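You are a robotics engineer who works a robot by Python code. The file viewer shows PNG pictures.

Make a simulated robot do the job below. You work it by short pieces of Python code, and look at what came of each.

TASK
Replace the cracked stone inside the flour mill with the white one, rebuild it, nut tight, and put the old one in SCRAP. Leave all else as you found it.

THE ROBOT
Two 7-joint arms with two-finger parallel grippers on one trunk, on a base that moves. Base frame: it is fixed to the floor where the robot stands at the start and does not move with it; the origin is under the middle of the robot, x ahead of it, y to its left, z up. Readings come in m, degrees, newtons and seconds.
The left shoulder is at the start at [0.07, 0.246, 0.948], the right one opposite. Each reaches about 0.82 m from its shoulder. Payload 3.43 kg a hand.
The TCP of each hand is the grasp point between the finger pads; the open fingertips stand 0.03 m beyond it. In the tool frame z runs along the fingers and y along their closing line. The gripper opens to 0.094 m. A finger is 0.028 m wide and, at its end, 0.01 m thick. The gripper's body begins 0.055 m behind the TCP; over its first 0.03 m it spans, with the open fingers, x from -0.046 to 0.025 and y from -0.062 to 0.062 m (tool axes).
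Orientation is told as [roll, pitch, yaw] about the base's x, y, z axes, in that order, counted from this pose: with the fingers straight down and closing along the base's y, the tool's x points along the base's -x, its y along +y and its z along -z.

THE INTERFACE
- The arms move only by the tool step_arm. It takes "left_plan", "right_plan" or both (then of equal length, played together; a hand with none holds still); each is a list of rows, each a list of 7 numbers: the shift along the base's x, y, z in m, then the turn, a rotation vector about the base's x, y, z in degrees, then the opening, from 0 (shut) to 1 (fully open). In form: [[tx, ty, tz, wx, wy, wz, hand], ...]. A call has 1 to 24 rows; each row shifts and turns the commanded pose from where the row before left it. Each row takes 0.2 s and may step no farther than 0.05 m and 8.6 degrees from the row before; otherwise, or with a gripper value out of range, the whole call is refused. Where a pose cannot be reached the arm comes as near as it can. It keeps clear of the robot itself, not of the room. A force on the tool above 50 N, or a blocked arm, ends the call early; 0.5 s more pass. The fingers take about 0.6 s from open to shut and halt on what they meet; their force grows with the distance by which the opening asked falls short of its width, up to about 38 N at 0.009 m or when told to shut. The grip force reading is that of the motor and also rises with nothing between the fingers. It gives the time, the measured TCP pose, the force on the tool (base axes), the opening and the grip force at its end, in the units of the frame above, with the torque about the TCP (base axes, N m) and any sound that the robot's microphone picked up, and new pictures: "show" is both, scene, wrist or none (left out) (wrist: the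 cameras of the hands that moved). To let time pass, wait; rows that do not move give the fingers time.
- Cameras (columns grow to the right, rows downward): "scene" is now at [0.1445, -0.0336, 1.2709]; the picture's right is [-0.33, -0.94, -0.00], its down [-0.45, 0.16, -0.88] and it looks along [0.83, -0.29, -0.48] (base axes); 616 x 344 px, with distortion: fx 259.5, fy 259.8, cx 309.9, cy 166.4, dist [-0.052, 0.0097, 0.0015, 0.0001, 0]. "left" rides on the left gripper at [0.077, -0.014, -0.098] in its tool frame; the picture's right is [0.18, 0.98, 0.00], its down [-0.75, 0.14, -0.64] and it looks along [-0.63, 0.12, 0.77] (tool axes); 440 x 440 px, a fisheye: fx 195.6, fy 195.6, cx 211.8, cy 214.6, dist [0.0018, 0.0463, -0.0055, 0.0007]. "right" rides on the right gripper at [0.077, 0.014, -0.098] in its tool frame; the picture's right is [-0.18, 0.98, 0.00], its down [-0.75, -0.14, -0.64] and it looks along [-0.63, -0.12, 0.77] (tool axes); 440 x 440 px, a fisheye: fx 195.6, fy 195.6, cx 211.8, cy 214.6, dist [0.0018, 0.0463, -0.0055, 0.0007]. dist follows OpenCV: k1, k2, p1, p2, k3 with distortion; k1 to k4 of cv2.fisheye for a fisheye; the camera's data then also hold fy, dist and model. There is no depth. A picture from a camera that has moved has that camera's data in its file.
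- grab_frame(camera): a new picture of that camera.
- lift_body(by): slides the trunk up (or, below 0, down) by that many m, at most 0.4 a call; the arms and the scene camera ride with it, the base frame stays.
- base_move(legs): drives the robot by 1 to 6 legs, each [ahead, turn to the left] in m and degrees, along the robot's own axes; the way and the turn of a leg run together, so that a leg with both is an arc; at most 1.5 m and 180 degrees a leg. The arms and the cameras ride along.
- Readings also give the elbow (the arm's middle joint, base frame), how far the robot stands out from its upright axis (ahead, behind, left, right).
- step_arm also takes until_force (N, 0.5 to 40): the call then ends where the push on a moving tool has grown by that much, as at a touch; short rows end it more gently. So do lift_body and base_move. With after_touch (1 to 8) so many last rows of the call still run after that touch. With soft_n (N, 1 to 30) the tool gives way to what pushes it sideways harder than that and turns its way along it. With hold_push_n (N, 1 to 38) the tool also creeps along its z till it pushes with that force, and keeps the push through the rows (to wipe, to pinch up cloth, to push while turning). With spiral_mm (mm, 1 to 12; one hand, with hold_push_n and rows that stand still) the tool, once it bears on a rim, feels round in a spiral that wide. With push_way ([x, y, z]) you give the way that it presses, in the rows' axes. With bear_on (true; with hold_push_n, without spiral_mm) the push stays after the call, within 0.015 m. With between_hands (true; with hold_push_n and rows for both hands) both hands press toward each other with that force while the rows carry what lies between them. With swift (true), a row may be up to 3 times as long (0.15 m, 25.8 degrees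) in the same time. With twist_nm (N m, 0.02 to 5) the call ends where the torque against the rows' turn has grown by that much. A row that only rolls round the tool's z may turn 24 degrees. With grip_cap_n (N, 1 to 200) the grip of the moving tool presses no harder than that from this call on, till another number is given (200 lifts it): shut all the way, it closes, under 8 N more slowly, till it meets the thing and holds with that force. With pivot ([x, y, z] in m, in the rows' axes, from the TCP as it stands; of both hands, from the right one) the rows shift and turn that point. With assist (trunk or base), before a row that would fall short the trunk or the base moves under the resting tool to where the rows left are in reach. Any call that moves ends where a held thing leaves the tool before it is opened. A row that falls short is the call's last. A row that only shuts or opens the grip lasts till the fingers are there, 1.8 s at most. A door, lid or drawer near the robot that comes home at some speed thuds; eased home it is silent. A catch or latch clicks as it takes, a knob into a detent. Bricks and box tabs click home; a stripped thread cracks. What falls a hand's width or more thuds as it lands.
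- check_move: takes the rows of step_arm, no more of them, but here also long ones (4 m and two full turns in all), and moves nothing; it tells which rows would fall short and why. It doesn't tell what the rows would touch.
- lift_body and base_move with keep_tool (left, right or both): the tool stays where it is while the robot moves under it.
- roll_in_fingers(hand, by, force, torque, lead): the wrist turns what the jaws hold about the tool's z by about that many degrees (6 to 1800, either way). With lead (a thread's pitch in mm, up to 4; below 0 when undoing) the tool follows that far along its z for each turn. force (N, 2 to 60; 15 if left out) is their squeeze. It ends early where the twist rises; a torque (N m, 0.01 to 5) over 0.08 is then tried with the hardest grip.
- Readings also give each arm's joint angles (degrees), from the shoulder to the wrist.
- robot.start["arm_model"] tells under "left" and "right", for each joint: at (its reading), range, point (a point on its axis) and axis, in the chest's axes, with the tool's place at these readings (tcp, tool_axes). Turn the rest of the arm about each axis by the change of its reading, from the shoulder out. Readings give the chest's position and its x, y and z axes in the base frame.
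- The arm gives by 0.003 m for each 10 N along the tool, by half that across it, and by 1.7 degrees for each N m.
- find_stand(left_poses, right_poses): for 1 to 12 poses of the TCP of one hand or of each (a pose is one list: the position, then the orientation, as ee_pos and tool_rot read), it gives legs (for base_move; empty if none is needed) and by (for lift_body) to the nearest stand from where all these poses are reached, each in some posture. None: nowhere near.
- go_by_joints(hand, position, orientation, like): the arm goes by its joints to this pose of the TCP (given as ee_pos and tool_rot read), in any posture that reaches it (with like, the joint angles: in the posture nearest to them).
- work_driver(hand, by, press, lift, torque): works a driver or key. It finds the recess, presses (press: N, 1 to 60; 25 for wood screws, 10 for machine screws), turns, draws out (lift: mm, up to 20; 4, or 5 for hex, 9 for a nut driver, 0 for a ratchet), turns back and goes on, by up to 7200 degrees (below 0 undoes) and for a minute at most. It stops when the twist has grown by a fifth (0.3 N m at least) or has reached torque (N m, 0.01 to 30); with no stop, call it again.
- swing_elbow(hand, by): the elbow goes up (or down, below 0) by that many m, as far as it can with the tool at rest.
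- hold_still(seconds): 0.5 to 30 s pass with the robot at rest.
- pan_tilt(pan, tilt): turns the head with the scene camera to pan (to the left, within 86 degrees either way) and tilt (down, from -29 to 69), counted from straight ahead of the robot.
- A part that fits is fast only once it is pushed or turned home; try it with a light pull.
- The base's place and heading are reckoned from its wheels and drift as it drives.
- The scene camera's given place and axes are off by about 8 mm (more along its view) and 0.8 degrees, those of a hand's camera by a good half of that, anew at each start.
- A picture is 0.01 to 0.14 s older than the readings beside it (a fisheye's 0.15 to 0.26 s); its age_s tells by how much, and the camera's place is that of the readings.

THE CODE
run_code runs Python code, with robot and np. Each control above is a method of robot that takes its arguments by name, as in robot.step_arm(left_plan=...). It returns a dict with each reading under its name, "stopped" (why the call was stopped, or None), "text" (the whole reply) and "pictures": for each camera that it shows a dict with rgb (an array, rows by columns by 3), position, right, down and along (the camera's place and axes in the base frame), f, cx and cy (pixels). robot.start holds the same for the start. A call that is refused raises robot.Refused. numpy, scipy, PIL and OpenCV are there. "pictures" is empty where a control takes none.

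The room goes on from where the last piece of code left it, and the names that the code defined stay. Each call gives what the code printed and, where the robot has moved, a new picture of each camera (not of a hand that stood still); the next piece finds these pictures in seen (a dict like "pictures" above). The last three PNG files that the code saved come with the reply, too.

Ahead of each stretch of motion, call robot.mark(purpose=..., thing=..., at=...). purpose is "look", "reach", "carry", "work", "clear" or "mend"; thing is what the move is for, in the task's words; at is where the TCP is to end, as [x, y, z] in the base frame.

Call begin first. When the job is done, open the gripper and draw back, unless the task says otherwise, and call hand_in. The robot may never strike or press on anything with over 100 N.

Request:
begin()

```text
The code runs in /workdir/runs/start0.
t: 0.0
left_ee_pos: [0.4845, 0.0678, 1.1729]
left_tool_rot: [0.0, -0.1, -0.1]
left_wrist_force: [-0.4, 0.5, -0.5]
left_ft_torque: [-0.01, -0.03, -0.02]
left_finger_gap: 0.094
left_grasp_force: 0.2
left_joint angles: [151.4, -7.0, 33.4, 34.9, 58.4, -159.0, 97.2]
left_elbow: [0.2274, 0.1957, 1.1866]
right_ee_pos: [0.3869, -0.3533, 1.1061]
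right_tool_rot: [-0.1, -0.1, 0.1]
right_wrist_force: [-1.7, -0.1, -0.2]
right_ft_torque: [0.0, 0.05, 0.0]
right_finger_gap: 0.0942
right_grasp_force: 0.1
right_joint angles: [169.6, 55.0, 46.9, 90.4, 21.5, -161.3, 100.3]
right_elbow: [0.1224, -0.4695, 1.1247]
trunk travel left (down, up): [-0.528, 0.312]
robot x, y, heading: [-0.0011, 0.0041, -0.0]
stands out: [0.534, 0.272, 0.309, 0.547]
chest position: [-0.0003, 0.0002, 0.9476]
chest axes: [[1.0, 0.0, -0.0001], [0.0, 1.0, 0.0002], [0.0001, -0.0002, 1.0]]
head pan, tilt: [-19.5, 28.7]
at 0 s; pictures: scene, right, left
```

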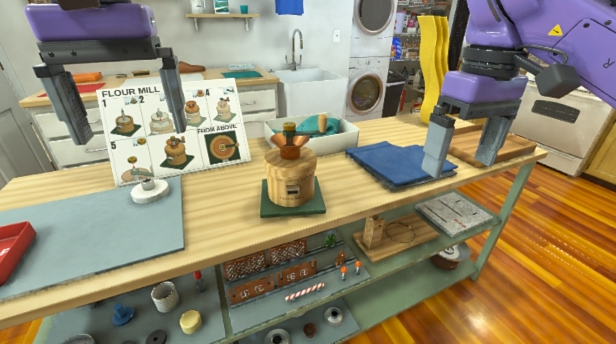

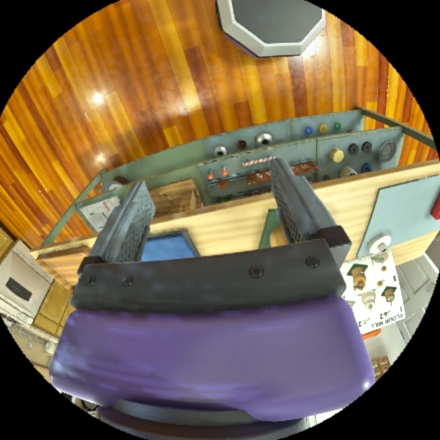

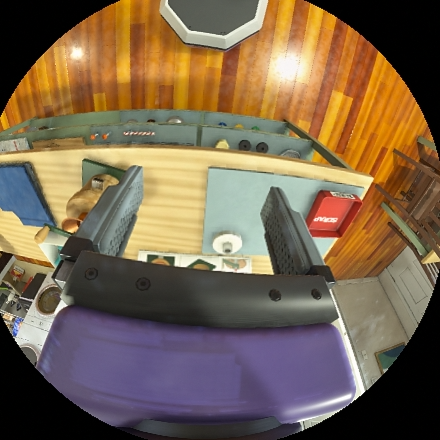

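```python
import numpy as np, cv2, json
from PIL import Image
print(robot.start.keys())
P=robot.start['pictures']
for k,v in P.items():
    print(k,{a:(b if a!='rgb' else b.shape) for a,b in v.items()})
def crop(pic,x0,y0,x1,y1,s,name):
    im=pic['rgb'] if isinstance(pic,dict) else pic
    c=im[y0:y1,x0:x1]
    c=cv2.resize(c,None,fx=s,fy=s,interpolation=cv2.INTER_CUBIC)
    Image.fromarray(c).save(name)
crop(P['scene'],90,70,260,210,6,'a.png')
crop(P['scene'],230,100,370,230,7,'b.png')
print(robot.start['arm_model'])
```

```text
dict_keys(['stopped', 'text', 't', 'left_ee_pos', 'left_tool_rot', 'left_wrist_force', 'left_ft_torque', 'left_finger_gap', 'left_grasp_force', 'left_joint angles', 'left_elbow', 'right_ee_pos', 'right_tool_rot', 'right_wrist_force', 'right_ft_torque', 'right_finger_gap', 'right_grasp_force', 'right_joint angles', 'right_elbow', 'trunk travel left (down, up)', 'robot x, y, heading', 'stands out', 'chest position', 'chest axes', 'head pan, tilt', 'pictures', 'arm_model'])
scene {'position': array([ 0.1445, -0.0336,  1.2709]), 'right': array([-3.338e-01, -9.426e-01, -1.000e-04]), 'down': array([-0.4526,  0.1604, -0.8772]), 'along': array([ 0.8269, -0.2928, -0.4802]), 'f': 259.5, 'cx': 309.9, 'cy': 166.4, 'fy': 259.8, 'dist': array([-0.052 ,  0.0097,  0.0015,  0.0001,  0.    ]), 'model': 'radial', 'age_s': 0.046, 'rgb': (344, 616, 3)}
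right {'position': array([ 0.3104, -0.3392,  1.204 ]), 'right': array([1.818e-01, 9.833e-01, 9.000e-04]), 'down': array([ 0.7529, -0.1398,  0.6432]), 'along': array([ 0.6326, -0.1162, -0.7658]), 'f': 195.6, 'cx': 211.8, 'cy': 214.6, 'fy': 195.6, 'dist': array([ 0.0018,  0.0463, -0.0055,  0.0007]), 'model': 'fisheye', 'age_s': 0.167, 'rgb': (440, 440, 3)}
left {'position': array([0.4084, 0.0529, 1.2705]), 'right': array([-1.836e-01,  9.830e-01,  3.000e-04]), 'down': array([0.7529, 0.1404, 0.6429]), 'along': array([ 0.6321,  0.1182, -0.7659]), 'f': 195.6, 'cx': 211.8, 'cy': 214.6, 'fy': 195.6, 'dist': array([ 0.0018,  0.0463, -0.0055,  0.0007]), 'model': 'fisheye', 'age_s': 0.231, 'rgb': (440, 440, 3)}
{'left': {'at': [151.39, -7.01, 33.39, 34.94, 58.42, -159.04, 97.23], 'range': [[-66.0, 170.0], [-23.0, 147.0], [-147.0, 147.0], [2.0, 144.0], [-164.0, 164.0], [-164.0, 164.0], [-172.0, 172.0]], 'point': [[0.0699, 0.1772, 0.0], [0.0699, 0.2464, 0.0], [0.1112, 0.2358, 0.0757], [0.2283, 0.1949, 0.2387], [0.304, 0.162, 0.313], [0.4839, 0.0681, 0.4158], [0.484, 0.0681, 0.3608]], 'axis': [[0.0, -1.0, 0.0002], [-0.8779, 0.0001, 0.4788], [-0.4752, 0.1218, -0.8714], [0.5319, 0.8287, -0.1742], [-0.791, 0.4127, -0.4516], [-0.8599, 0.1095, 0.4986], [-0.0018, 0.0005, 1.0]], 'slides': [False, False, False, False, False, False, False], 'tcp': [0.4842, 0.068, 0.2258], 'tool_axes': [[-1.0, 0.0004, -0.0018], [0.0004, 1.0, -0.0005], [0.0018, -0.0005, -1.0]]}, 'right': {'at': [169.6, 54.99, 46.94, 90.43, 21.49, -161.25, 100.27], 'range': [[-66.0, 170.0], [-23.0, 147.0], [-147.0, 147.0], [2.0, 144.0], [-164.0, 164.0], [-164.0, 164.0], [-172.0, 172.0]], 'point': [[0.0699, -0.1769, 0.0001], [0.0699, -0.2461, 0.0001], [0.0789, -0.3173, 0.0491], [0.123, -0.4708, 0.1774], [0.2096, -0.4495, 0.2435],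 [0.3867, -0.3527, 0.3484], [0.3868, -0.3527, 0.2934]], 'axis': [[0.0, -1.0, 0.0002], [0.9836, 0.0, -0.1804], [0.1035, -0.8189, 0.5645], [-0.6177, 0.3919, 0.6818], [0.7788, 0.4253, 0.4611], [0.8525, 0.1559, -0.4989], [0.0015, 0.0002, -1.0]], 'slides': [False, False, False, False, False, False, False], 'tcp': [0.387, -0.3527, 0.1584], 'tool_axes': [[-1.0, -0.0016, -0.0015], [-0.0015, 1.0, 0.0002], [0.0015, 0.0002, -1.0]]}}
at 0 s; pictures: a.png, b.png
```

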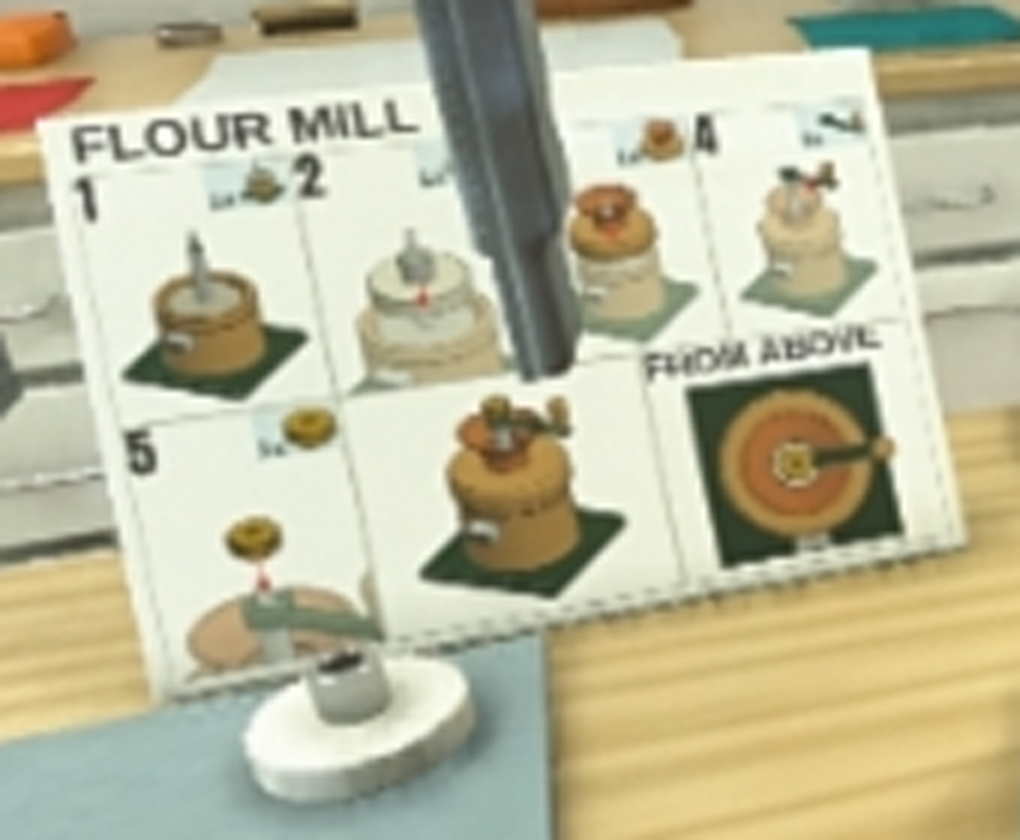

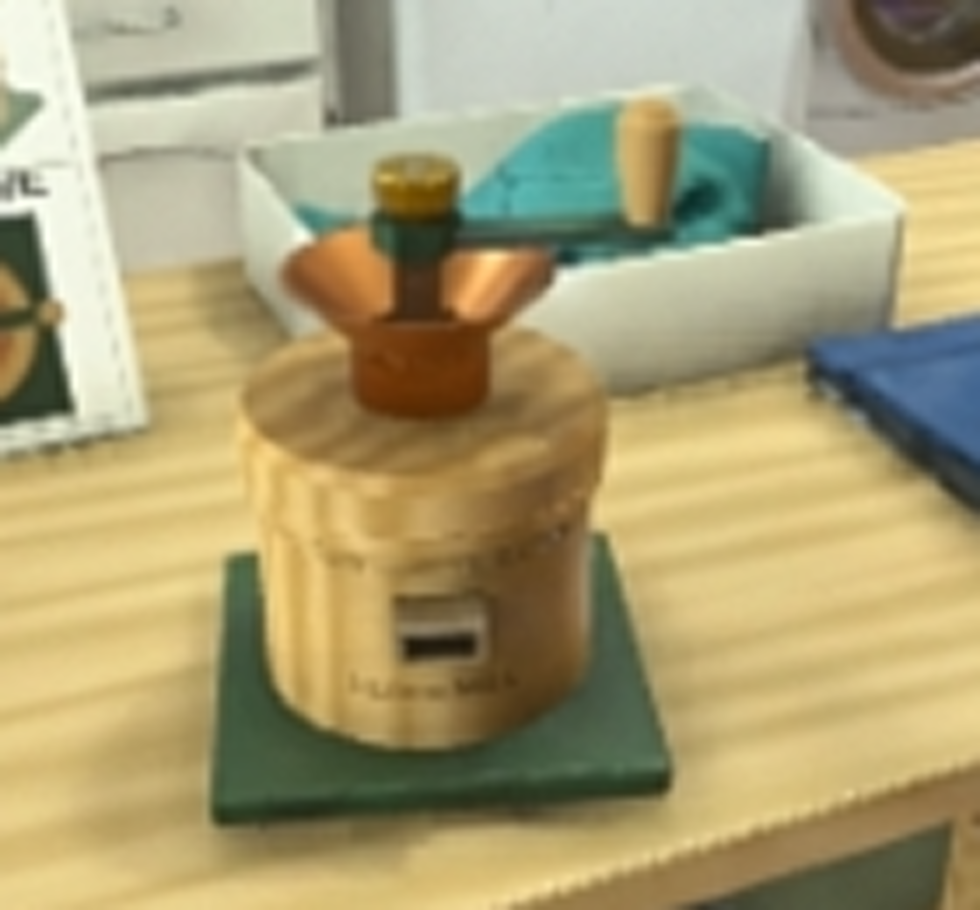

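```python
from scipy.spatial.transform import Rotation as Rot
from scipy.optimize import least_squares
def K(p): return np.array([[p['f'],0,p['cx']],[0,p['fy'],p['cy']],[0,0,1.]])
def Rc(p): return np.stack([p['right'],p['down'],p['along']],1)
def ray(p,u,v):
    pt=np.array([[[u,v]]],float)
    if p['model']=='fisheye':
        x=(u-p['cx'])/p['f']; y=(v-p['cy'])/p['fy']; td=np.hypot(x,y); k=p['dist']; t=td
        for _ in range(30):
            f=t*(1+k[0]*t**2+k[1]*t**4+k[2]*t**6+k[3]*t**8)-td
            df=1+3*k[0]*t**2+5*k[1]*t**4+7*k[2]*t**6+9*k[3]*t**8
            t-=f/df
        d=np.array([np.sin(t)*x/max(td,1e-9),np.sin(t)*y/max(td,1e-9),np.cos(t)])
    else:
        n=cv2.undistortPoints(pt,K(p),np.array(p['dist'],float))[0,0]; d=np.array([n[0],n[1],1.])
    d=Rc(p)@d
    return d/np.linalg.norm(d)
def proj(p,X):
    X=np.atleast_2d(np.array(X,float)); c=(X-p['position'])@Rc(p)
    k=p['dist']
    if p['model']=='fisheye':
        r=np.hypot(c[:,0],c[:,1]); t=np.arctan2(r,c[:,2]); td=t*(1+k[0]*t**2+k[1]*t**4+k[2]*t**6+k[3]*t**8)
        x=td*c[:,0]/np.maximum(r,1e-12); y=td*c[:,1]/np.maximum(r,1e-12)
    else:
        a=c[:,0]/c[:,2]; b=c[:,1]/c[:,2]; r2=a*a+b*b; s=1+k[0]*r2+k[1]*r2**2+k[4]*r2**3
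        x=a*s+2*k[2]*a*b+k[3]*(r2+2*a*a); y=b*s+k[2]*(r2+2*b*b)+2*k[3]*a*b
    return np.stack([p['f']*x+p['cx'],p['fy']*y+p['cy']],1)
def onz(p,u,v,z):
    d=ray(p,u,v); return p['position']+d*(z-p['position'][2])/d[2]
def tri(obs):
    A=np.zeros((3,3)); b=np.zeros(3)
    for p,u,v in obs:
        d=ray(p,u,v); M=np.eye(3)-np.outer(d,d); A+=M; b+=M@p['position']
    X=np.linalg.solve(A,b)
    return X,[np.round(proj(p,X)[0]-[u,v],1) for p,u,v in obs]
np.set_printoptions(precision=4,suppress=True)
def cropg(pic,x0,y0,x1,y1,s,name,step=10,marks=None):
    im=pic['rgb']
    c=cv2.resize(im[y0:y1,x0:x1],None,fx=s,fy=s,interpolation=cv2.INTER_CUBIC).copy()
    for x in range((x0//step+1)*step,x1,step):
        X=int((x-x0+.5)*s); cv2.line(c,(X,0),(X,8),(255,0,0),1); cv2.putText(c,str(x),(X-12,20),0,0.4,(255,0,0),1)
    for y in range((y0//step+1)*step,y1,step):
        Y=int((y-y0+.5)*s); cv2.line(c,(0,Y),(8,Y),(255,0,0),1); cv2.putText(c,str(y),(10,Y+4),0,0.4,(255,0,0),1)
    if marks is not None:
        for m in marks:
            cv2.circle(c,(int(round((m[0]-x0+.5)*s-.5)),int(round((m[1]-y0+.5)*s-.5))),1,(255,0,255),-1)
    Image.fromarray(c).save(name)
cropg(P['left'],20,140,180,280,6,'a.png')
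cropg(P['left'],190,150,380,290,5,'b.png')
cropg(P['right'],240,180,440,360,5,'c.png')
```

```text
at 0 s; pictures: a.png, b.png, c.png
```

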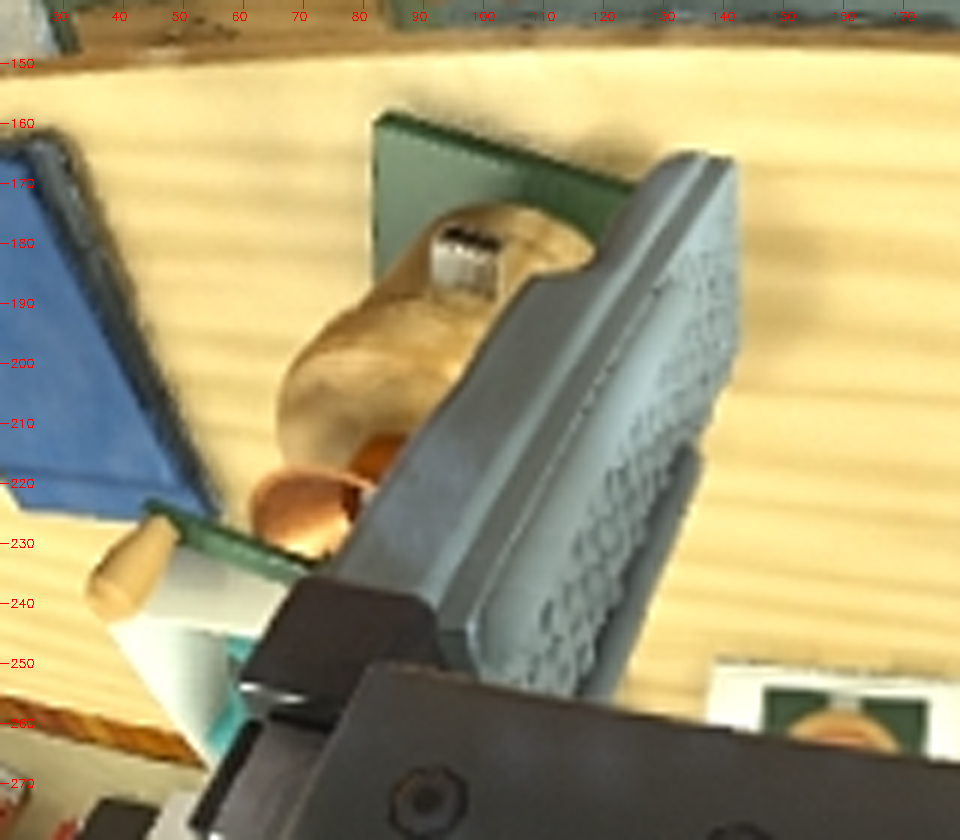

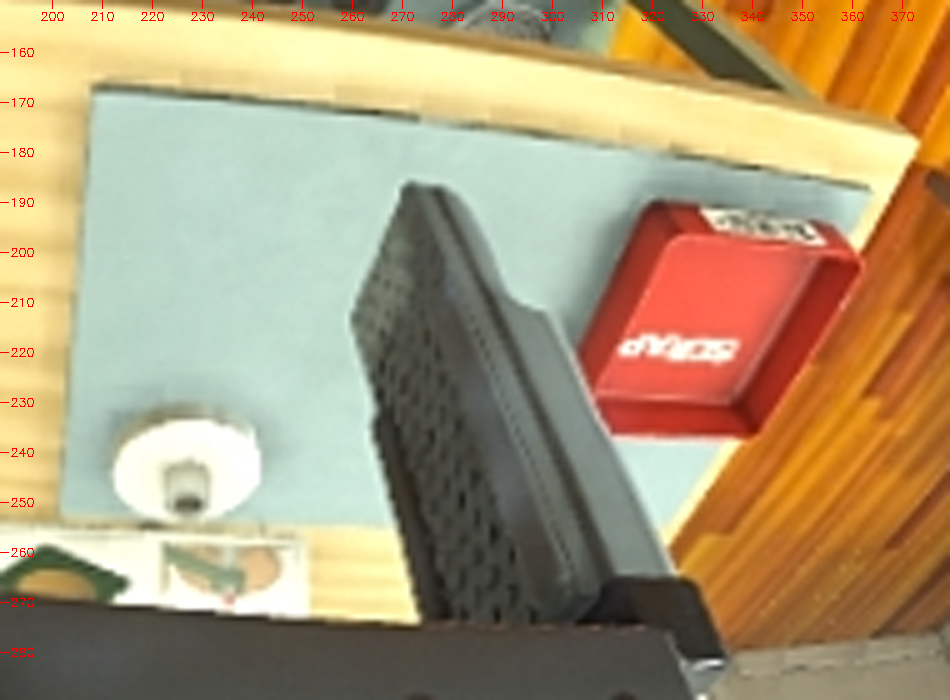

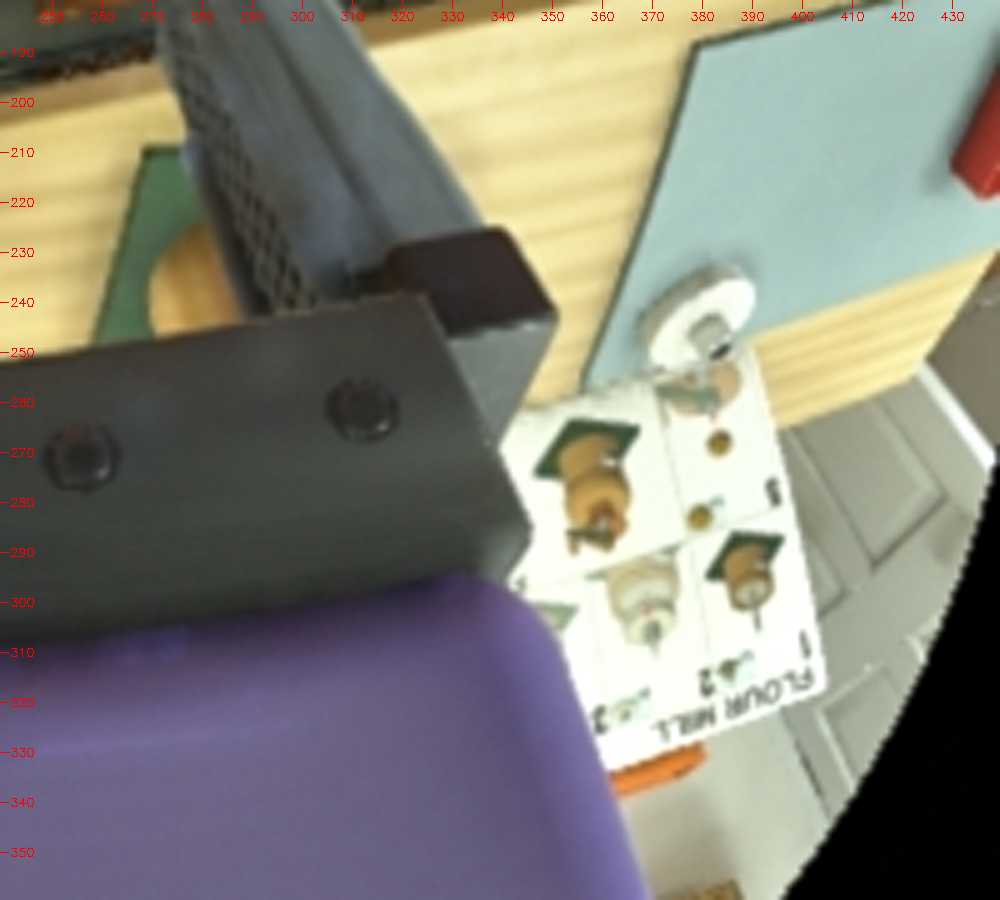

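```python
S,L,Rr=P['scene'],P['left'],P['right']
cropg(S,0,160,200,320,5,'a.png')
cropg(S,250,110,340,225,9,'b.png',step=5)
print('mat near right corner',tri([(S,184,248.5),(L,207.7,167),(Rr,378.5,188.5)]))
print('mat far right corner',tri([(S,181,175.5),(L,201.7,252.5),(Rr,356,256.5)]))
print('stone hub top',tri([(S,146.5,180.5),(L,226.8,250),(Rr,383.3,249.5)]))
print('plate near right',tri([(S,325.3,210),(L,82.3,160),(Rr,268.3,210)]))
print('knob top',tri([(S,322.3,115),(L,38.3,239)]))
```

```text
mat near right corner (array([0.6149, 0.086 , 0.8389]), [array([3.2, 2.4]), array([ 1.8, -0.8]), array([1.1, 3. ])])
mat far right corner (array([0.9276, 0.1153, 0.849 ]), [array([1.2, 3.6]), array([ 0.1, -0.2]), array([1., 3.])])
stone hub top (array([0.8506, 0.1855, 0.8922]), [array([3. , 3.4]), array([1.2, 0.3]), array([1.2, 2.5])])
plate near right (array([ 0.6341, -0.2534,  0.8418]), [array([1.4, 2.3]), array([ 0.6, -1.3]), array([1. , 4.1])])
knob top (array([ 0.7072, -0.262 ,  1.074 ]), [array([-1. ,  2.4]), array([-2.2,  1.8])])
at 0 s; pictures: a.png, b.png
```

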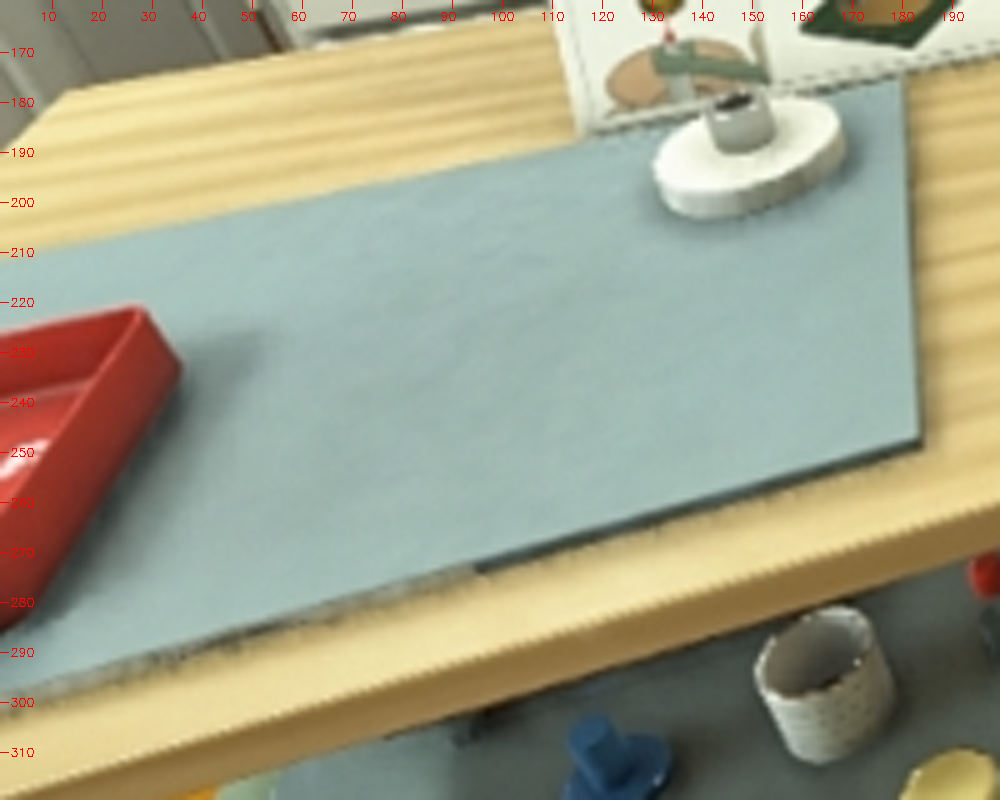

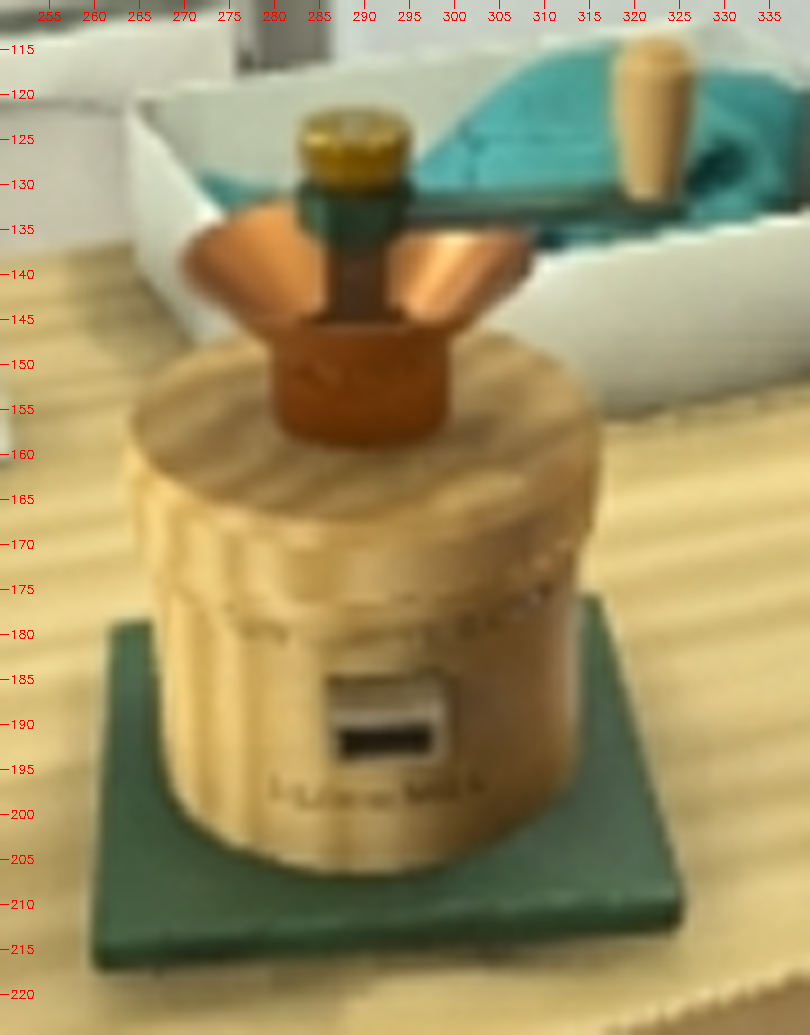

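```python
# rough bundle: small rotation/translation corrections per camera
def adj(p,w,t):
    q=dict(p); R=Rc(p)@Rot.from_rotvec(w).as_matrix()
    q['right'],q['down'],q['along']=R[:,0],R[:,1],R[:,2]; q['position']=p['position']+Rc(p)@t
    return q
obs={'m1':[(0,184,247.5),(1,207.7,168),(2,378.7,188.7)],'m2':[(0,181,175.5),(1,201.7,252.5),(2,356.5,256.5)],
 'hub':[(0,147.3,179.8),(1,226.8,250),(2,383.3,249.5)],'pl':[(0,325.3,210),(1,82.3,160),(2,268.3,210)],'knob':[(0,322.3,115.5),(1,38.3,239)],
 'tray':[(0,27.5,221),(1,312,236.5),(2,436.5,218.5)]}
cams=[S,L,Rr]; names=list(obs)
X0=np.array([tri([(cams[c],u,v) for c,u,v in obs[n]])[0] for n in names])
def res(x):
    cs=[adj(cams[i],x[6*i:6*i+3],x[6*i+3:6*i+6]) for i in range(3)]
    X=x[18:].reshape(-1,3); r=[]
    for j,n in enumerate(names):
        for c,u,v in obs[n]: r+=list((proj(cs[c],X[j])[0]-[u,v])/0.5)
    for i,s in enumerate([1,.55,.55]):
        r+=list(x[6*i:6*i+3]/np.radians(.55*s))+list(x[6*i+3:6*i+6]/(.005*s))
    r.append((X[0,2]-X[1,2])/0.001)
    return np.array(r)
o=least_squares(res,np.r_[np.zeros(18),X0.ravel()])
print(np.round(o.fun,1)); 
for i in range(3): print(np.degrees(o.x[6*i:6*i+3]),o.x[6*i+3:6*i+6])
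print(dict(zip(names,o.x[18:].reshape(-1,3))))
S1,L1,R1=[adj(cams[i],o.x[6*i:6*i+3],o.x[6*i+3:6*i+6]) for i in range(3)]
zt=o.x[20]
for uv in [(260,214.5),(325.3,210),(262,179),(316,176)]: print('plate',onz(S1,*uv,zt+0.005))
for uv in [(0,314),(200,260),(340,217.5),(540,150)]: print('edge',onz(S1,*uv,zt-0.003))
for uv in [(320,190),(362,202),(341,236.5),(303,234)]: print('tray',onz(L1,*uv,zt+0.035))
for uv in [(185,42),(225,49),(258,28),(162,20)]: print('base',onz(L1,*uv,0.25),onz(L1,*uv,0.1))
```

```text
[ 0.9 -2.1  1.7 -2.   0.4  0.5  0.2  0.7  1.4  0.2 -1.8 -0.3  2.   0.1
  1.7  1.3  0.8 -0.9  0.4 -0.7  1.  -1.  -0.1  0.6 -0.6  1.8 -1.3  1.2
 -2.   0.5 -4.8 -0.1  0.9  0.3 -2.1 -1.  -0.3  2.3 -0.2  1.4  1.  -1.5
  1.   1.7 -1.   0.3 -0.3  0.7  0.6 -0.   1.2 -0.5 -0.8]
[-1.1466 -0.5687 -0.1516] [ 0.0115 -0.0009  0.0071]
[ 0.2962 -0.451   0.31  ] [ 0.0046 -0.0027  0.0009]
[-0.1052  0.203   0.1875] [-0.      0.0032 -0.0014]
{'m1': array([0.6106, 0.0844, 0.8414]), 'm2': array([0.9272, 0.1157, 0.8423]), 'hub': array([0.8437, 0.1821, 0.8921]), 'pl': array([ 0.6294, -0.2534,  0.8396]), 'knob': array([ 0.7114, -0.2707,  1.0603]), 'tray': array([0.7478, 0.4196, 0.8906])}
plate [ 0.6573 -0.0898  0.8464]
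plate [ 0.6207 -0.2491  0.8464]
plate [ 0.8182 -0.1228  0.8464]
plate [ 0.7807 -0.2826  0.8464]
edge [0.5486 0.3862 0.8384]
edge [0.5639 0.0517 0.8384]
edge [ 0.5908 -0.2766  0.8384]
edge [ 0.6852 -1.1767  0.8384]
tray [0.5953 0.3752 0.8764]
tray [0.5989 0.5477 0.8764]
tray [0.7445 0.5624 0.8764]
tray [0.7537 0.4031 0.8764]
base [ 0.2543 -0.0962  0.25  ] [ 0.2319 -0.1188  0.1   ]
base [0.2584 0.0899 0.25  ] [0.2366 0.0948 0.1   ]
base [0.1232 0.2166 0.25  ] [0.0815 0.2401 0.1   ]
base [ 0.1589 -0.2165  0.25  ] [ 0.1225 -0.2568  0.1   ]
at 0 s; pictures: none, as the robot has not moved
```

```python
def onaxis(p,u,v,c):
    d=ray(p,u,v); o_=p['position']; t=((np.array(c)-o_[:2])@d[:2])/(d[:2]@d[:2]); X=o_+t*d
    n=np.array([-d[1],d[0]])/np.hypot(*d[:2])
    return X[2],(X[:2]-c)@n
c0=np.array([0.719,-0.186])
for n,uv in dict(nutL=(282.9,124),nutR=(295.2,124),nutbot=(284,128.5),hubL=(282.5,131),hubbot=(283,134.5),hopL=(270,138.5),hopR=(308.7,137.5),neckL=(280,155),neckR=(299.6,155),covL=(263.7,157),covR=(316.5,156),covbotL=(265,167),shaftL=(286,141),shaftR=(292.6,141),baseL=(268,194),baseR=(313.5,193),knobtop=(322.3,115.5),knobbot=(321.5,131)).items():
    print(n,np.round(onaxis(S1,*uv,c0),4))
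AM=robot.start['arm_model']
def fk(side,q,full=False):
    m=AM[side]; R=np.eye(3); t=np.zeros(3); pts=[]
    for i in range(7):
        p=np.array(m['point'][i]); a=np.array(m['axis'][i]); a=a/np.linalg.norm(a)
        pts.append(R@p+t)
        Ri=Rot.from_rotvec(a*np.radians(q[i]-m['at'][i])).as_matrix()
        t=t+R@(p-Ri@p); R=R@Ri
    T=R@np.array(m['tcp'])+t; A=R@np.array(m['tool_axes']).T
    return (T,A,pts) if full else (T,A)
R0=np.diag([-1.,1,-1])
def rpy2R(r): return Rot.from_euler('xyz',r,degrees=True).as_matrix()@R0
def R2rpy(R): return Rot.from_matrix(R@R0.T).as_euler('xyz',degrees=True)
def ik(side,pos,R,chest,head,q0):
    H=Rot.from_euler('z',head,degrees=True).as_matrix()
    p=H.T@(np.array(pos)-chest); Rt=H.T@R; rg=np.array(AM[side]['range'])
    def f(q):
        T,A=fk(side,q); return np.r_[(T-p)*1000,Rot.from_matrix(A@Rt.T).as_rotvec()*200,(q-q0)*0.003]
    o=least_squares(f,np.clip(q0,rg[:,0]+2.1,rg[:,1]-2.1),bounds=(rg[:,0]+2,rg[:,1]-2))
    return o.x,np.linalg.norm(o.fun[:6])
print(robot.find_stand(left_poses=[[0.719,-0.186,0.95,0,-35,-45],[0.719,-0.186,1.12,0,-35,-45],[0.844,0.182,0.89,0,-35,0],[0.675,0.47,0.91,0,-35,30]],right_poses=[[0.719,-0.186,1.07,0,0,0],[0.719,-0.186,1.15,0,0,0],[0.66,0.0,0.87,0,0,0]]))
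```

```text
nutL [1.0491 0.0112]
nutR [ 1.0481 -0.0181]
nutbot [1.0376 0.0091]
hubL [1.0314 0.0131]
hubbot [1.0222 0.0123]
hopL [1.0144 0.0444]
hopR [ 1.0133 -0.0502]
neckL [0.967  0.0229]
neckR [ 0.9647 -0.0268]
covL [0.9666 0.0638]
covR [ 0.9633 -0.0698]
covbotL [0.9376 0.0631]
shaftL [1.0046 0.0059]
shaftR [ 1.0039 -0.0104]
baseL [0.8528 0.0625]
baseR [ 0.8478 -0.0626]
knobtop [ 1.0708 -0.0823]
knobbot [ 1.032  -0.0811]
{'stopped': None, 'text': 'legs: [[0.0, -18.4], [0.2372, 0.0], [0.0, 18.4]]\nby: 0.2', 'legs': [[0.0, -18.4], [0.2372, 0.0], [0.0, 18.4]], 'by': 0.2, 'pictures': {}}
at 0 s; pictures: scene
```

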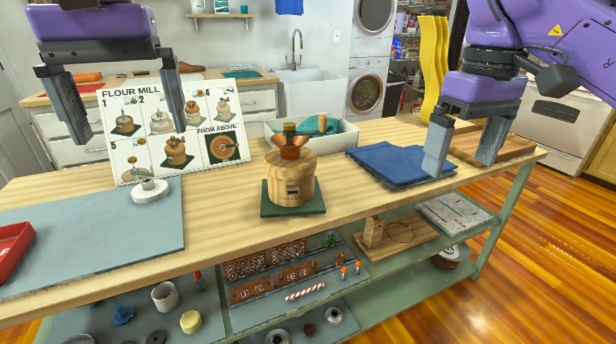

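```python
robot.mark(purpose="reach",thing="flour mill",at=[0.72,-0.186,1.15])
r=robot.lift_body(by=0.2); print(r['text'])
G1={c:robot.grab_frame(camera=c)['pictures'][c] for c in ['scene','left','right']}
r=robot.base_move(legs=[[0.225,-20]]); print(r['text'])
```

```text
t: 3.0
left_ee_pos: [0.4846, 0.0669, 1.3737]
left_tool_rot: [0.0, -0.1, -0.1]
left_wrist_force: [0.7, -0.2, 1.2]
left_ft_torque: [0.02, 0.03, -0.03]
left_finger_gap: 0.094
left_grasp_force: 0.1
left_joint angles: [151.3, -7.2, 33.1, 34.4, 59.5, -160.1, 98.0]
left_elbow: [0.2264, 0.1943, 1.386]
right_ee_pos: [0.388, -0.3536, 1.3051]
right_tool_rot: [-0.1, -0.1, 0.1]
right_wrist_force: [-0.1, -0.1, -0.5]
right_ft_torque: [0.03, 0.0, 0.01]
right_finger_gap: 0.0942
right_grasp_force: 0.0
right_joint angles: [169.8, 54.7, 46.6, 90.2, 21.5, -161.0, 99.9]
right_elbow: [0.1218, -0.471, 1.3255]
trunk travel left (down, up): [-0.728, 0.112]
robot x, y, heading: [-0.0011, 0.0041, -0.0]
stands out: [0.535, 0.272, 0.309, 0.547]
chest position: [0.0002, 0.0006, 1.1468]
chest axes: [[1.0, 0.0, -0.0003], [0.0, 1.0, 0.0003], [0.0003, -0.0003, 1.0]]
head pan, tilt: [-19.5, 28.7]
t: 5.4
left_ee_pos: [0.6952, -0.1432, 1.3731]
left_tool_rot: [0.0, -0.1, -20.5]
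left_wrist_force: [-0.5, 1.1, 0.0]
left_ft_torque: [0.0, -0.04, 0.0]
left_finger_gap: 0.094
left_grasp_force: 0.0
left_joint angles: [151.0, -7.4, 33.1, 33.9, 60.3, -160.9, 98.7]
left_elbow: [0.5009, 0.0651, 1.3871]
right_ee_pos: [0.4588, -0.5046, 1.3068]
right_tool_rot: [0.0, -0.1, -20.2]
right_wrist_force: [-0.3, 0.4, 1.0]
right_ft_torque: [0.01, -0.04, 0.0]
right_finger_gap: 0.0942
right_grasp_force: 0.1
right_joint angles: [169.9, 54.7, 46.5, 90.3, 21.5, -161.0, 99.8]
right_elbow: [0.1704, -0.5212, 1.3224]
trunk travel left (down, up): [-0.727, 0.113]
robot x, y, heading: [0.222, -0.0399, -20.3]
stands out: [0.534, 0.272, 0.309, 0.546]
chest position: [0.2192, -0.0383, 1.1474]
chest axes: [[0.9371, -0.3492, 0.0006], [0.3492, 0.9371, -0.0003], [-0.0005, 0.0005, 1.0]]
head pan, tilt: [-19.5, 28.7]
at 5 s; pictures: scene, right, left
```

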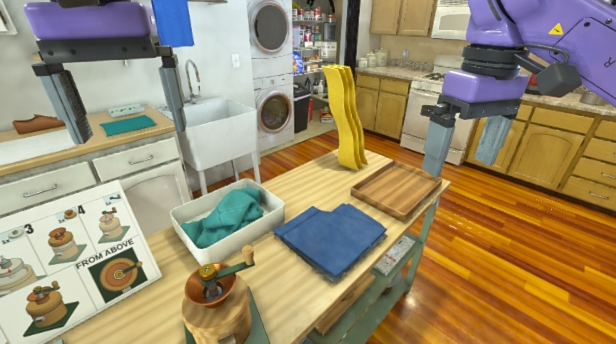

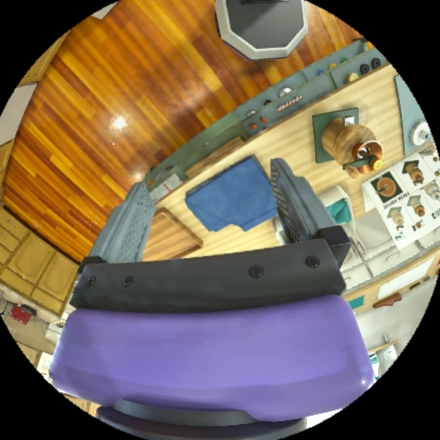

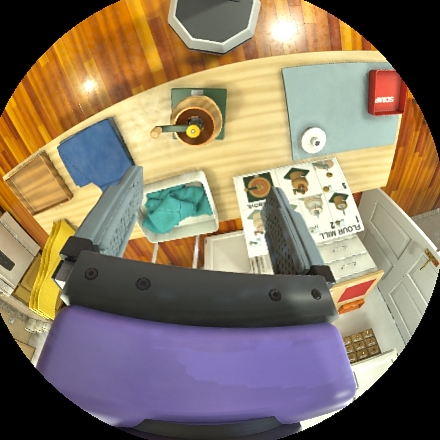

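```python
G2=dict(seen)
robot.mark(purpose="look",thing="flour mill")
r=robot.pan_tilt(pan=22,tilt=50); print(r['text'])
G3=r['pictures']['scene']
cropg(G2['left'],140,80,240,160,10,'a.png',step=5)
cropg(G2['right'],305,100,395,185,10,'b.png',step=5)
cropg(G2['scene'],0,170,170,344,6,'c.png')
```

```text
t: 6.9
left_ee_pos: [0.6974, -0.1463, 1.3733]
left_tool_rot: [0.0, -0.1, -20.5]
left_wrist_force: [-0.2, 0.3, 0.0]
left_ft_torque: [0.02, 0.0, 0.01]
left_finger_gap: 0.094
left_grasp_force: 0.0
left_joint angles: [151.0, -7.4, 33.1, 33.9, 60.4, -160.9, 98.7]
left_elbow: [0.5009, 0.0651, 1.3871]
right_ee_pos: [0.4593, -0.506, 1.3067]
right_tool_rot: [0.0, -0.1, -20.2]
right_wrist_force: [-0.8, 0.0, -0.4]
right_ft_torque: [0.02, -0.02, 0.03]
right_finger_gap: 0.0942
right_grasp_force: 0.0
right_joint angles: [169.9, 54.7, 46.5, 90.3, 21.5, -161.0, 99.8]
right_elbow: [0.1704, -0.5212, 1.3224]
trunk travel left (down, up): [-0.727, 0.113]
robot x, y, heading: [0.222, -0.0399, -20.3]
stands out: [0.536, 0.272, 0.309, 0.547]
chest position: [0.2195, -0.0393, 1.1466]
chest axes: [[0.9371, -0.3491, -0.0002], [0.3491, 0.9371, 0.0002], [0.0001, -0.0003, 1.0]]
head pan, tilt: [21.9, 49.9]
at 7 s; pictures: scene, a.png, b.png, c.png
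```

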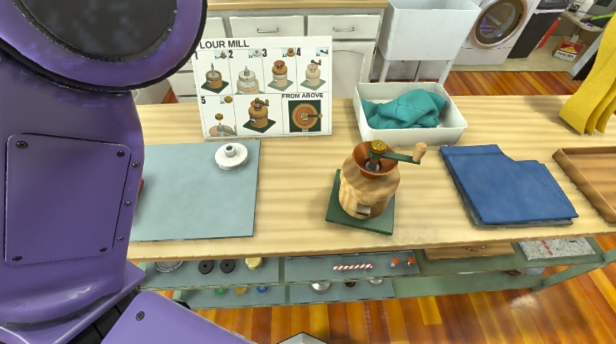

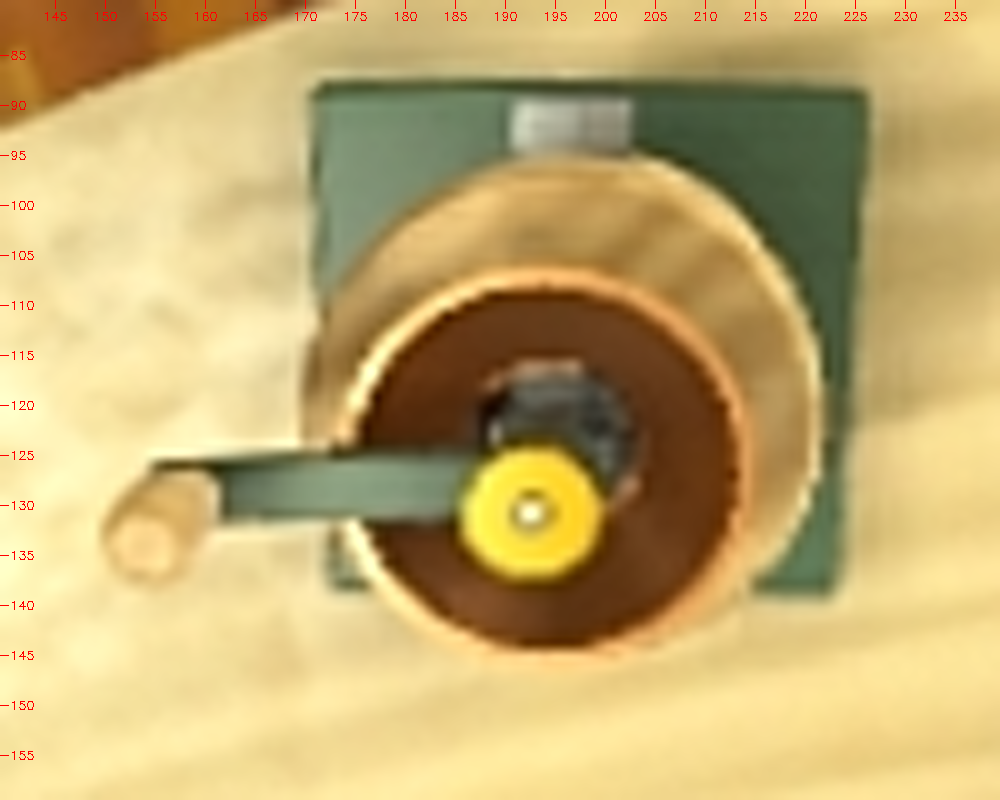

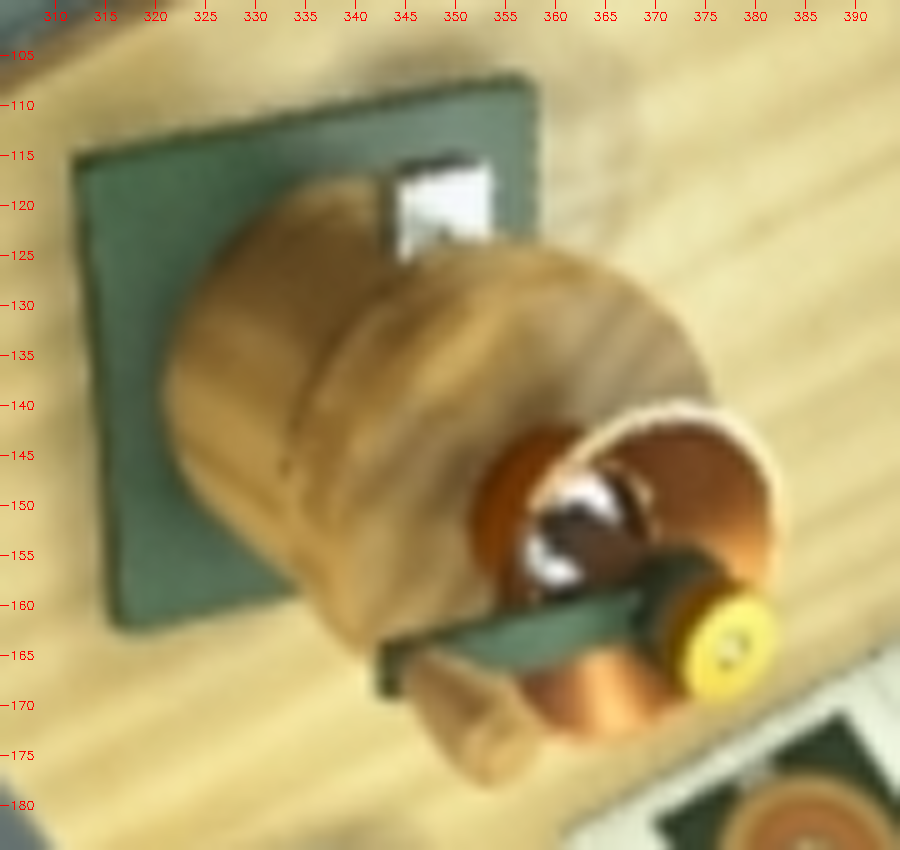

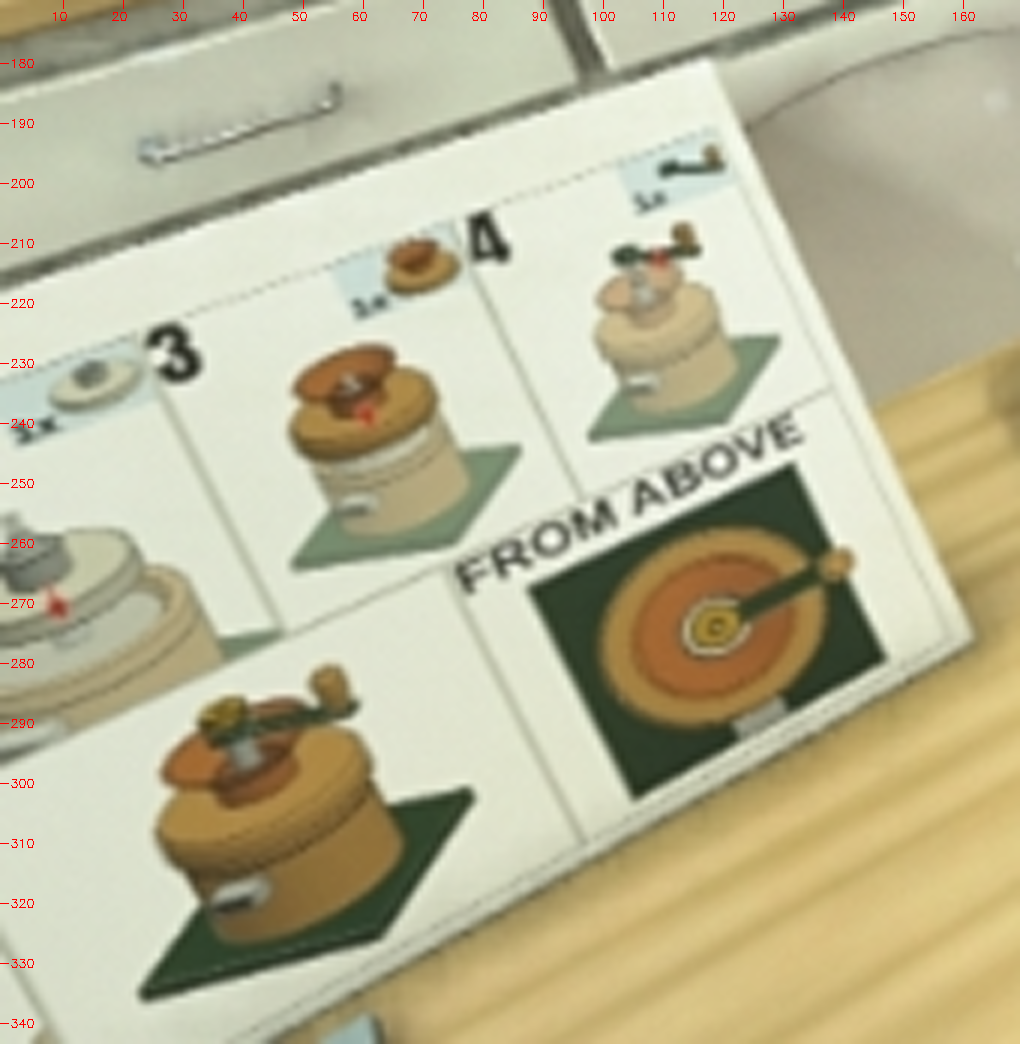

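```python
def grab(c,n=6):
    ps=[robot.grab_frame(camera=c)['pictures'][c] for _ in range(n)]
    p=dict(ps[-1]); p['rgb']=np.clip(np.mean([q['rgb'].astype(float) for q in ps],0)+.5,0,255).astype(np.uint8)
    p['position']=np.mean([q['position'] for q in ps],0)
    return p
G4={c:grab(c) for c in ['scene','left','right']}
for c in G4: print(c,G4[c]['position'],G4[c]['along'], G2[c]['position'])
cropg(G4['scene'],320,130,435,240,9,'a.png',step=5)
cropg(G4['scene'],185,30,340,175,7,'b.png',step=10)
cropg(G4['left'],275,55,410,190,8,'c.png',step=10)
```

```text
scene [ 0.3504 -0.0548  1.4354] [ 0.6435  0.0171 -0.7653] [ 0.3425 -0.1203  1.4701]
left [ 0.6218 -0.131   1.4701] [ 0.6337 -0.1081 -0.766 ] [ 0.6198 -0.1312  1.4722]
right [ 0.391  -0.4639  1.4037] [ 0.5521 -0.3297 -0.7658] [ 0.3902 -0.4654  1.4047]
at 7 s; pictures: a.png, b.png, c.png
```

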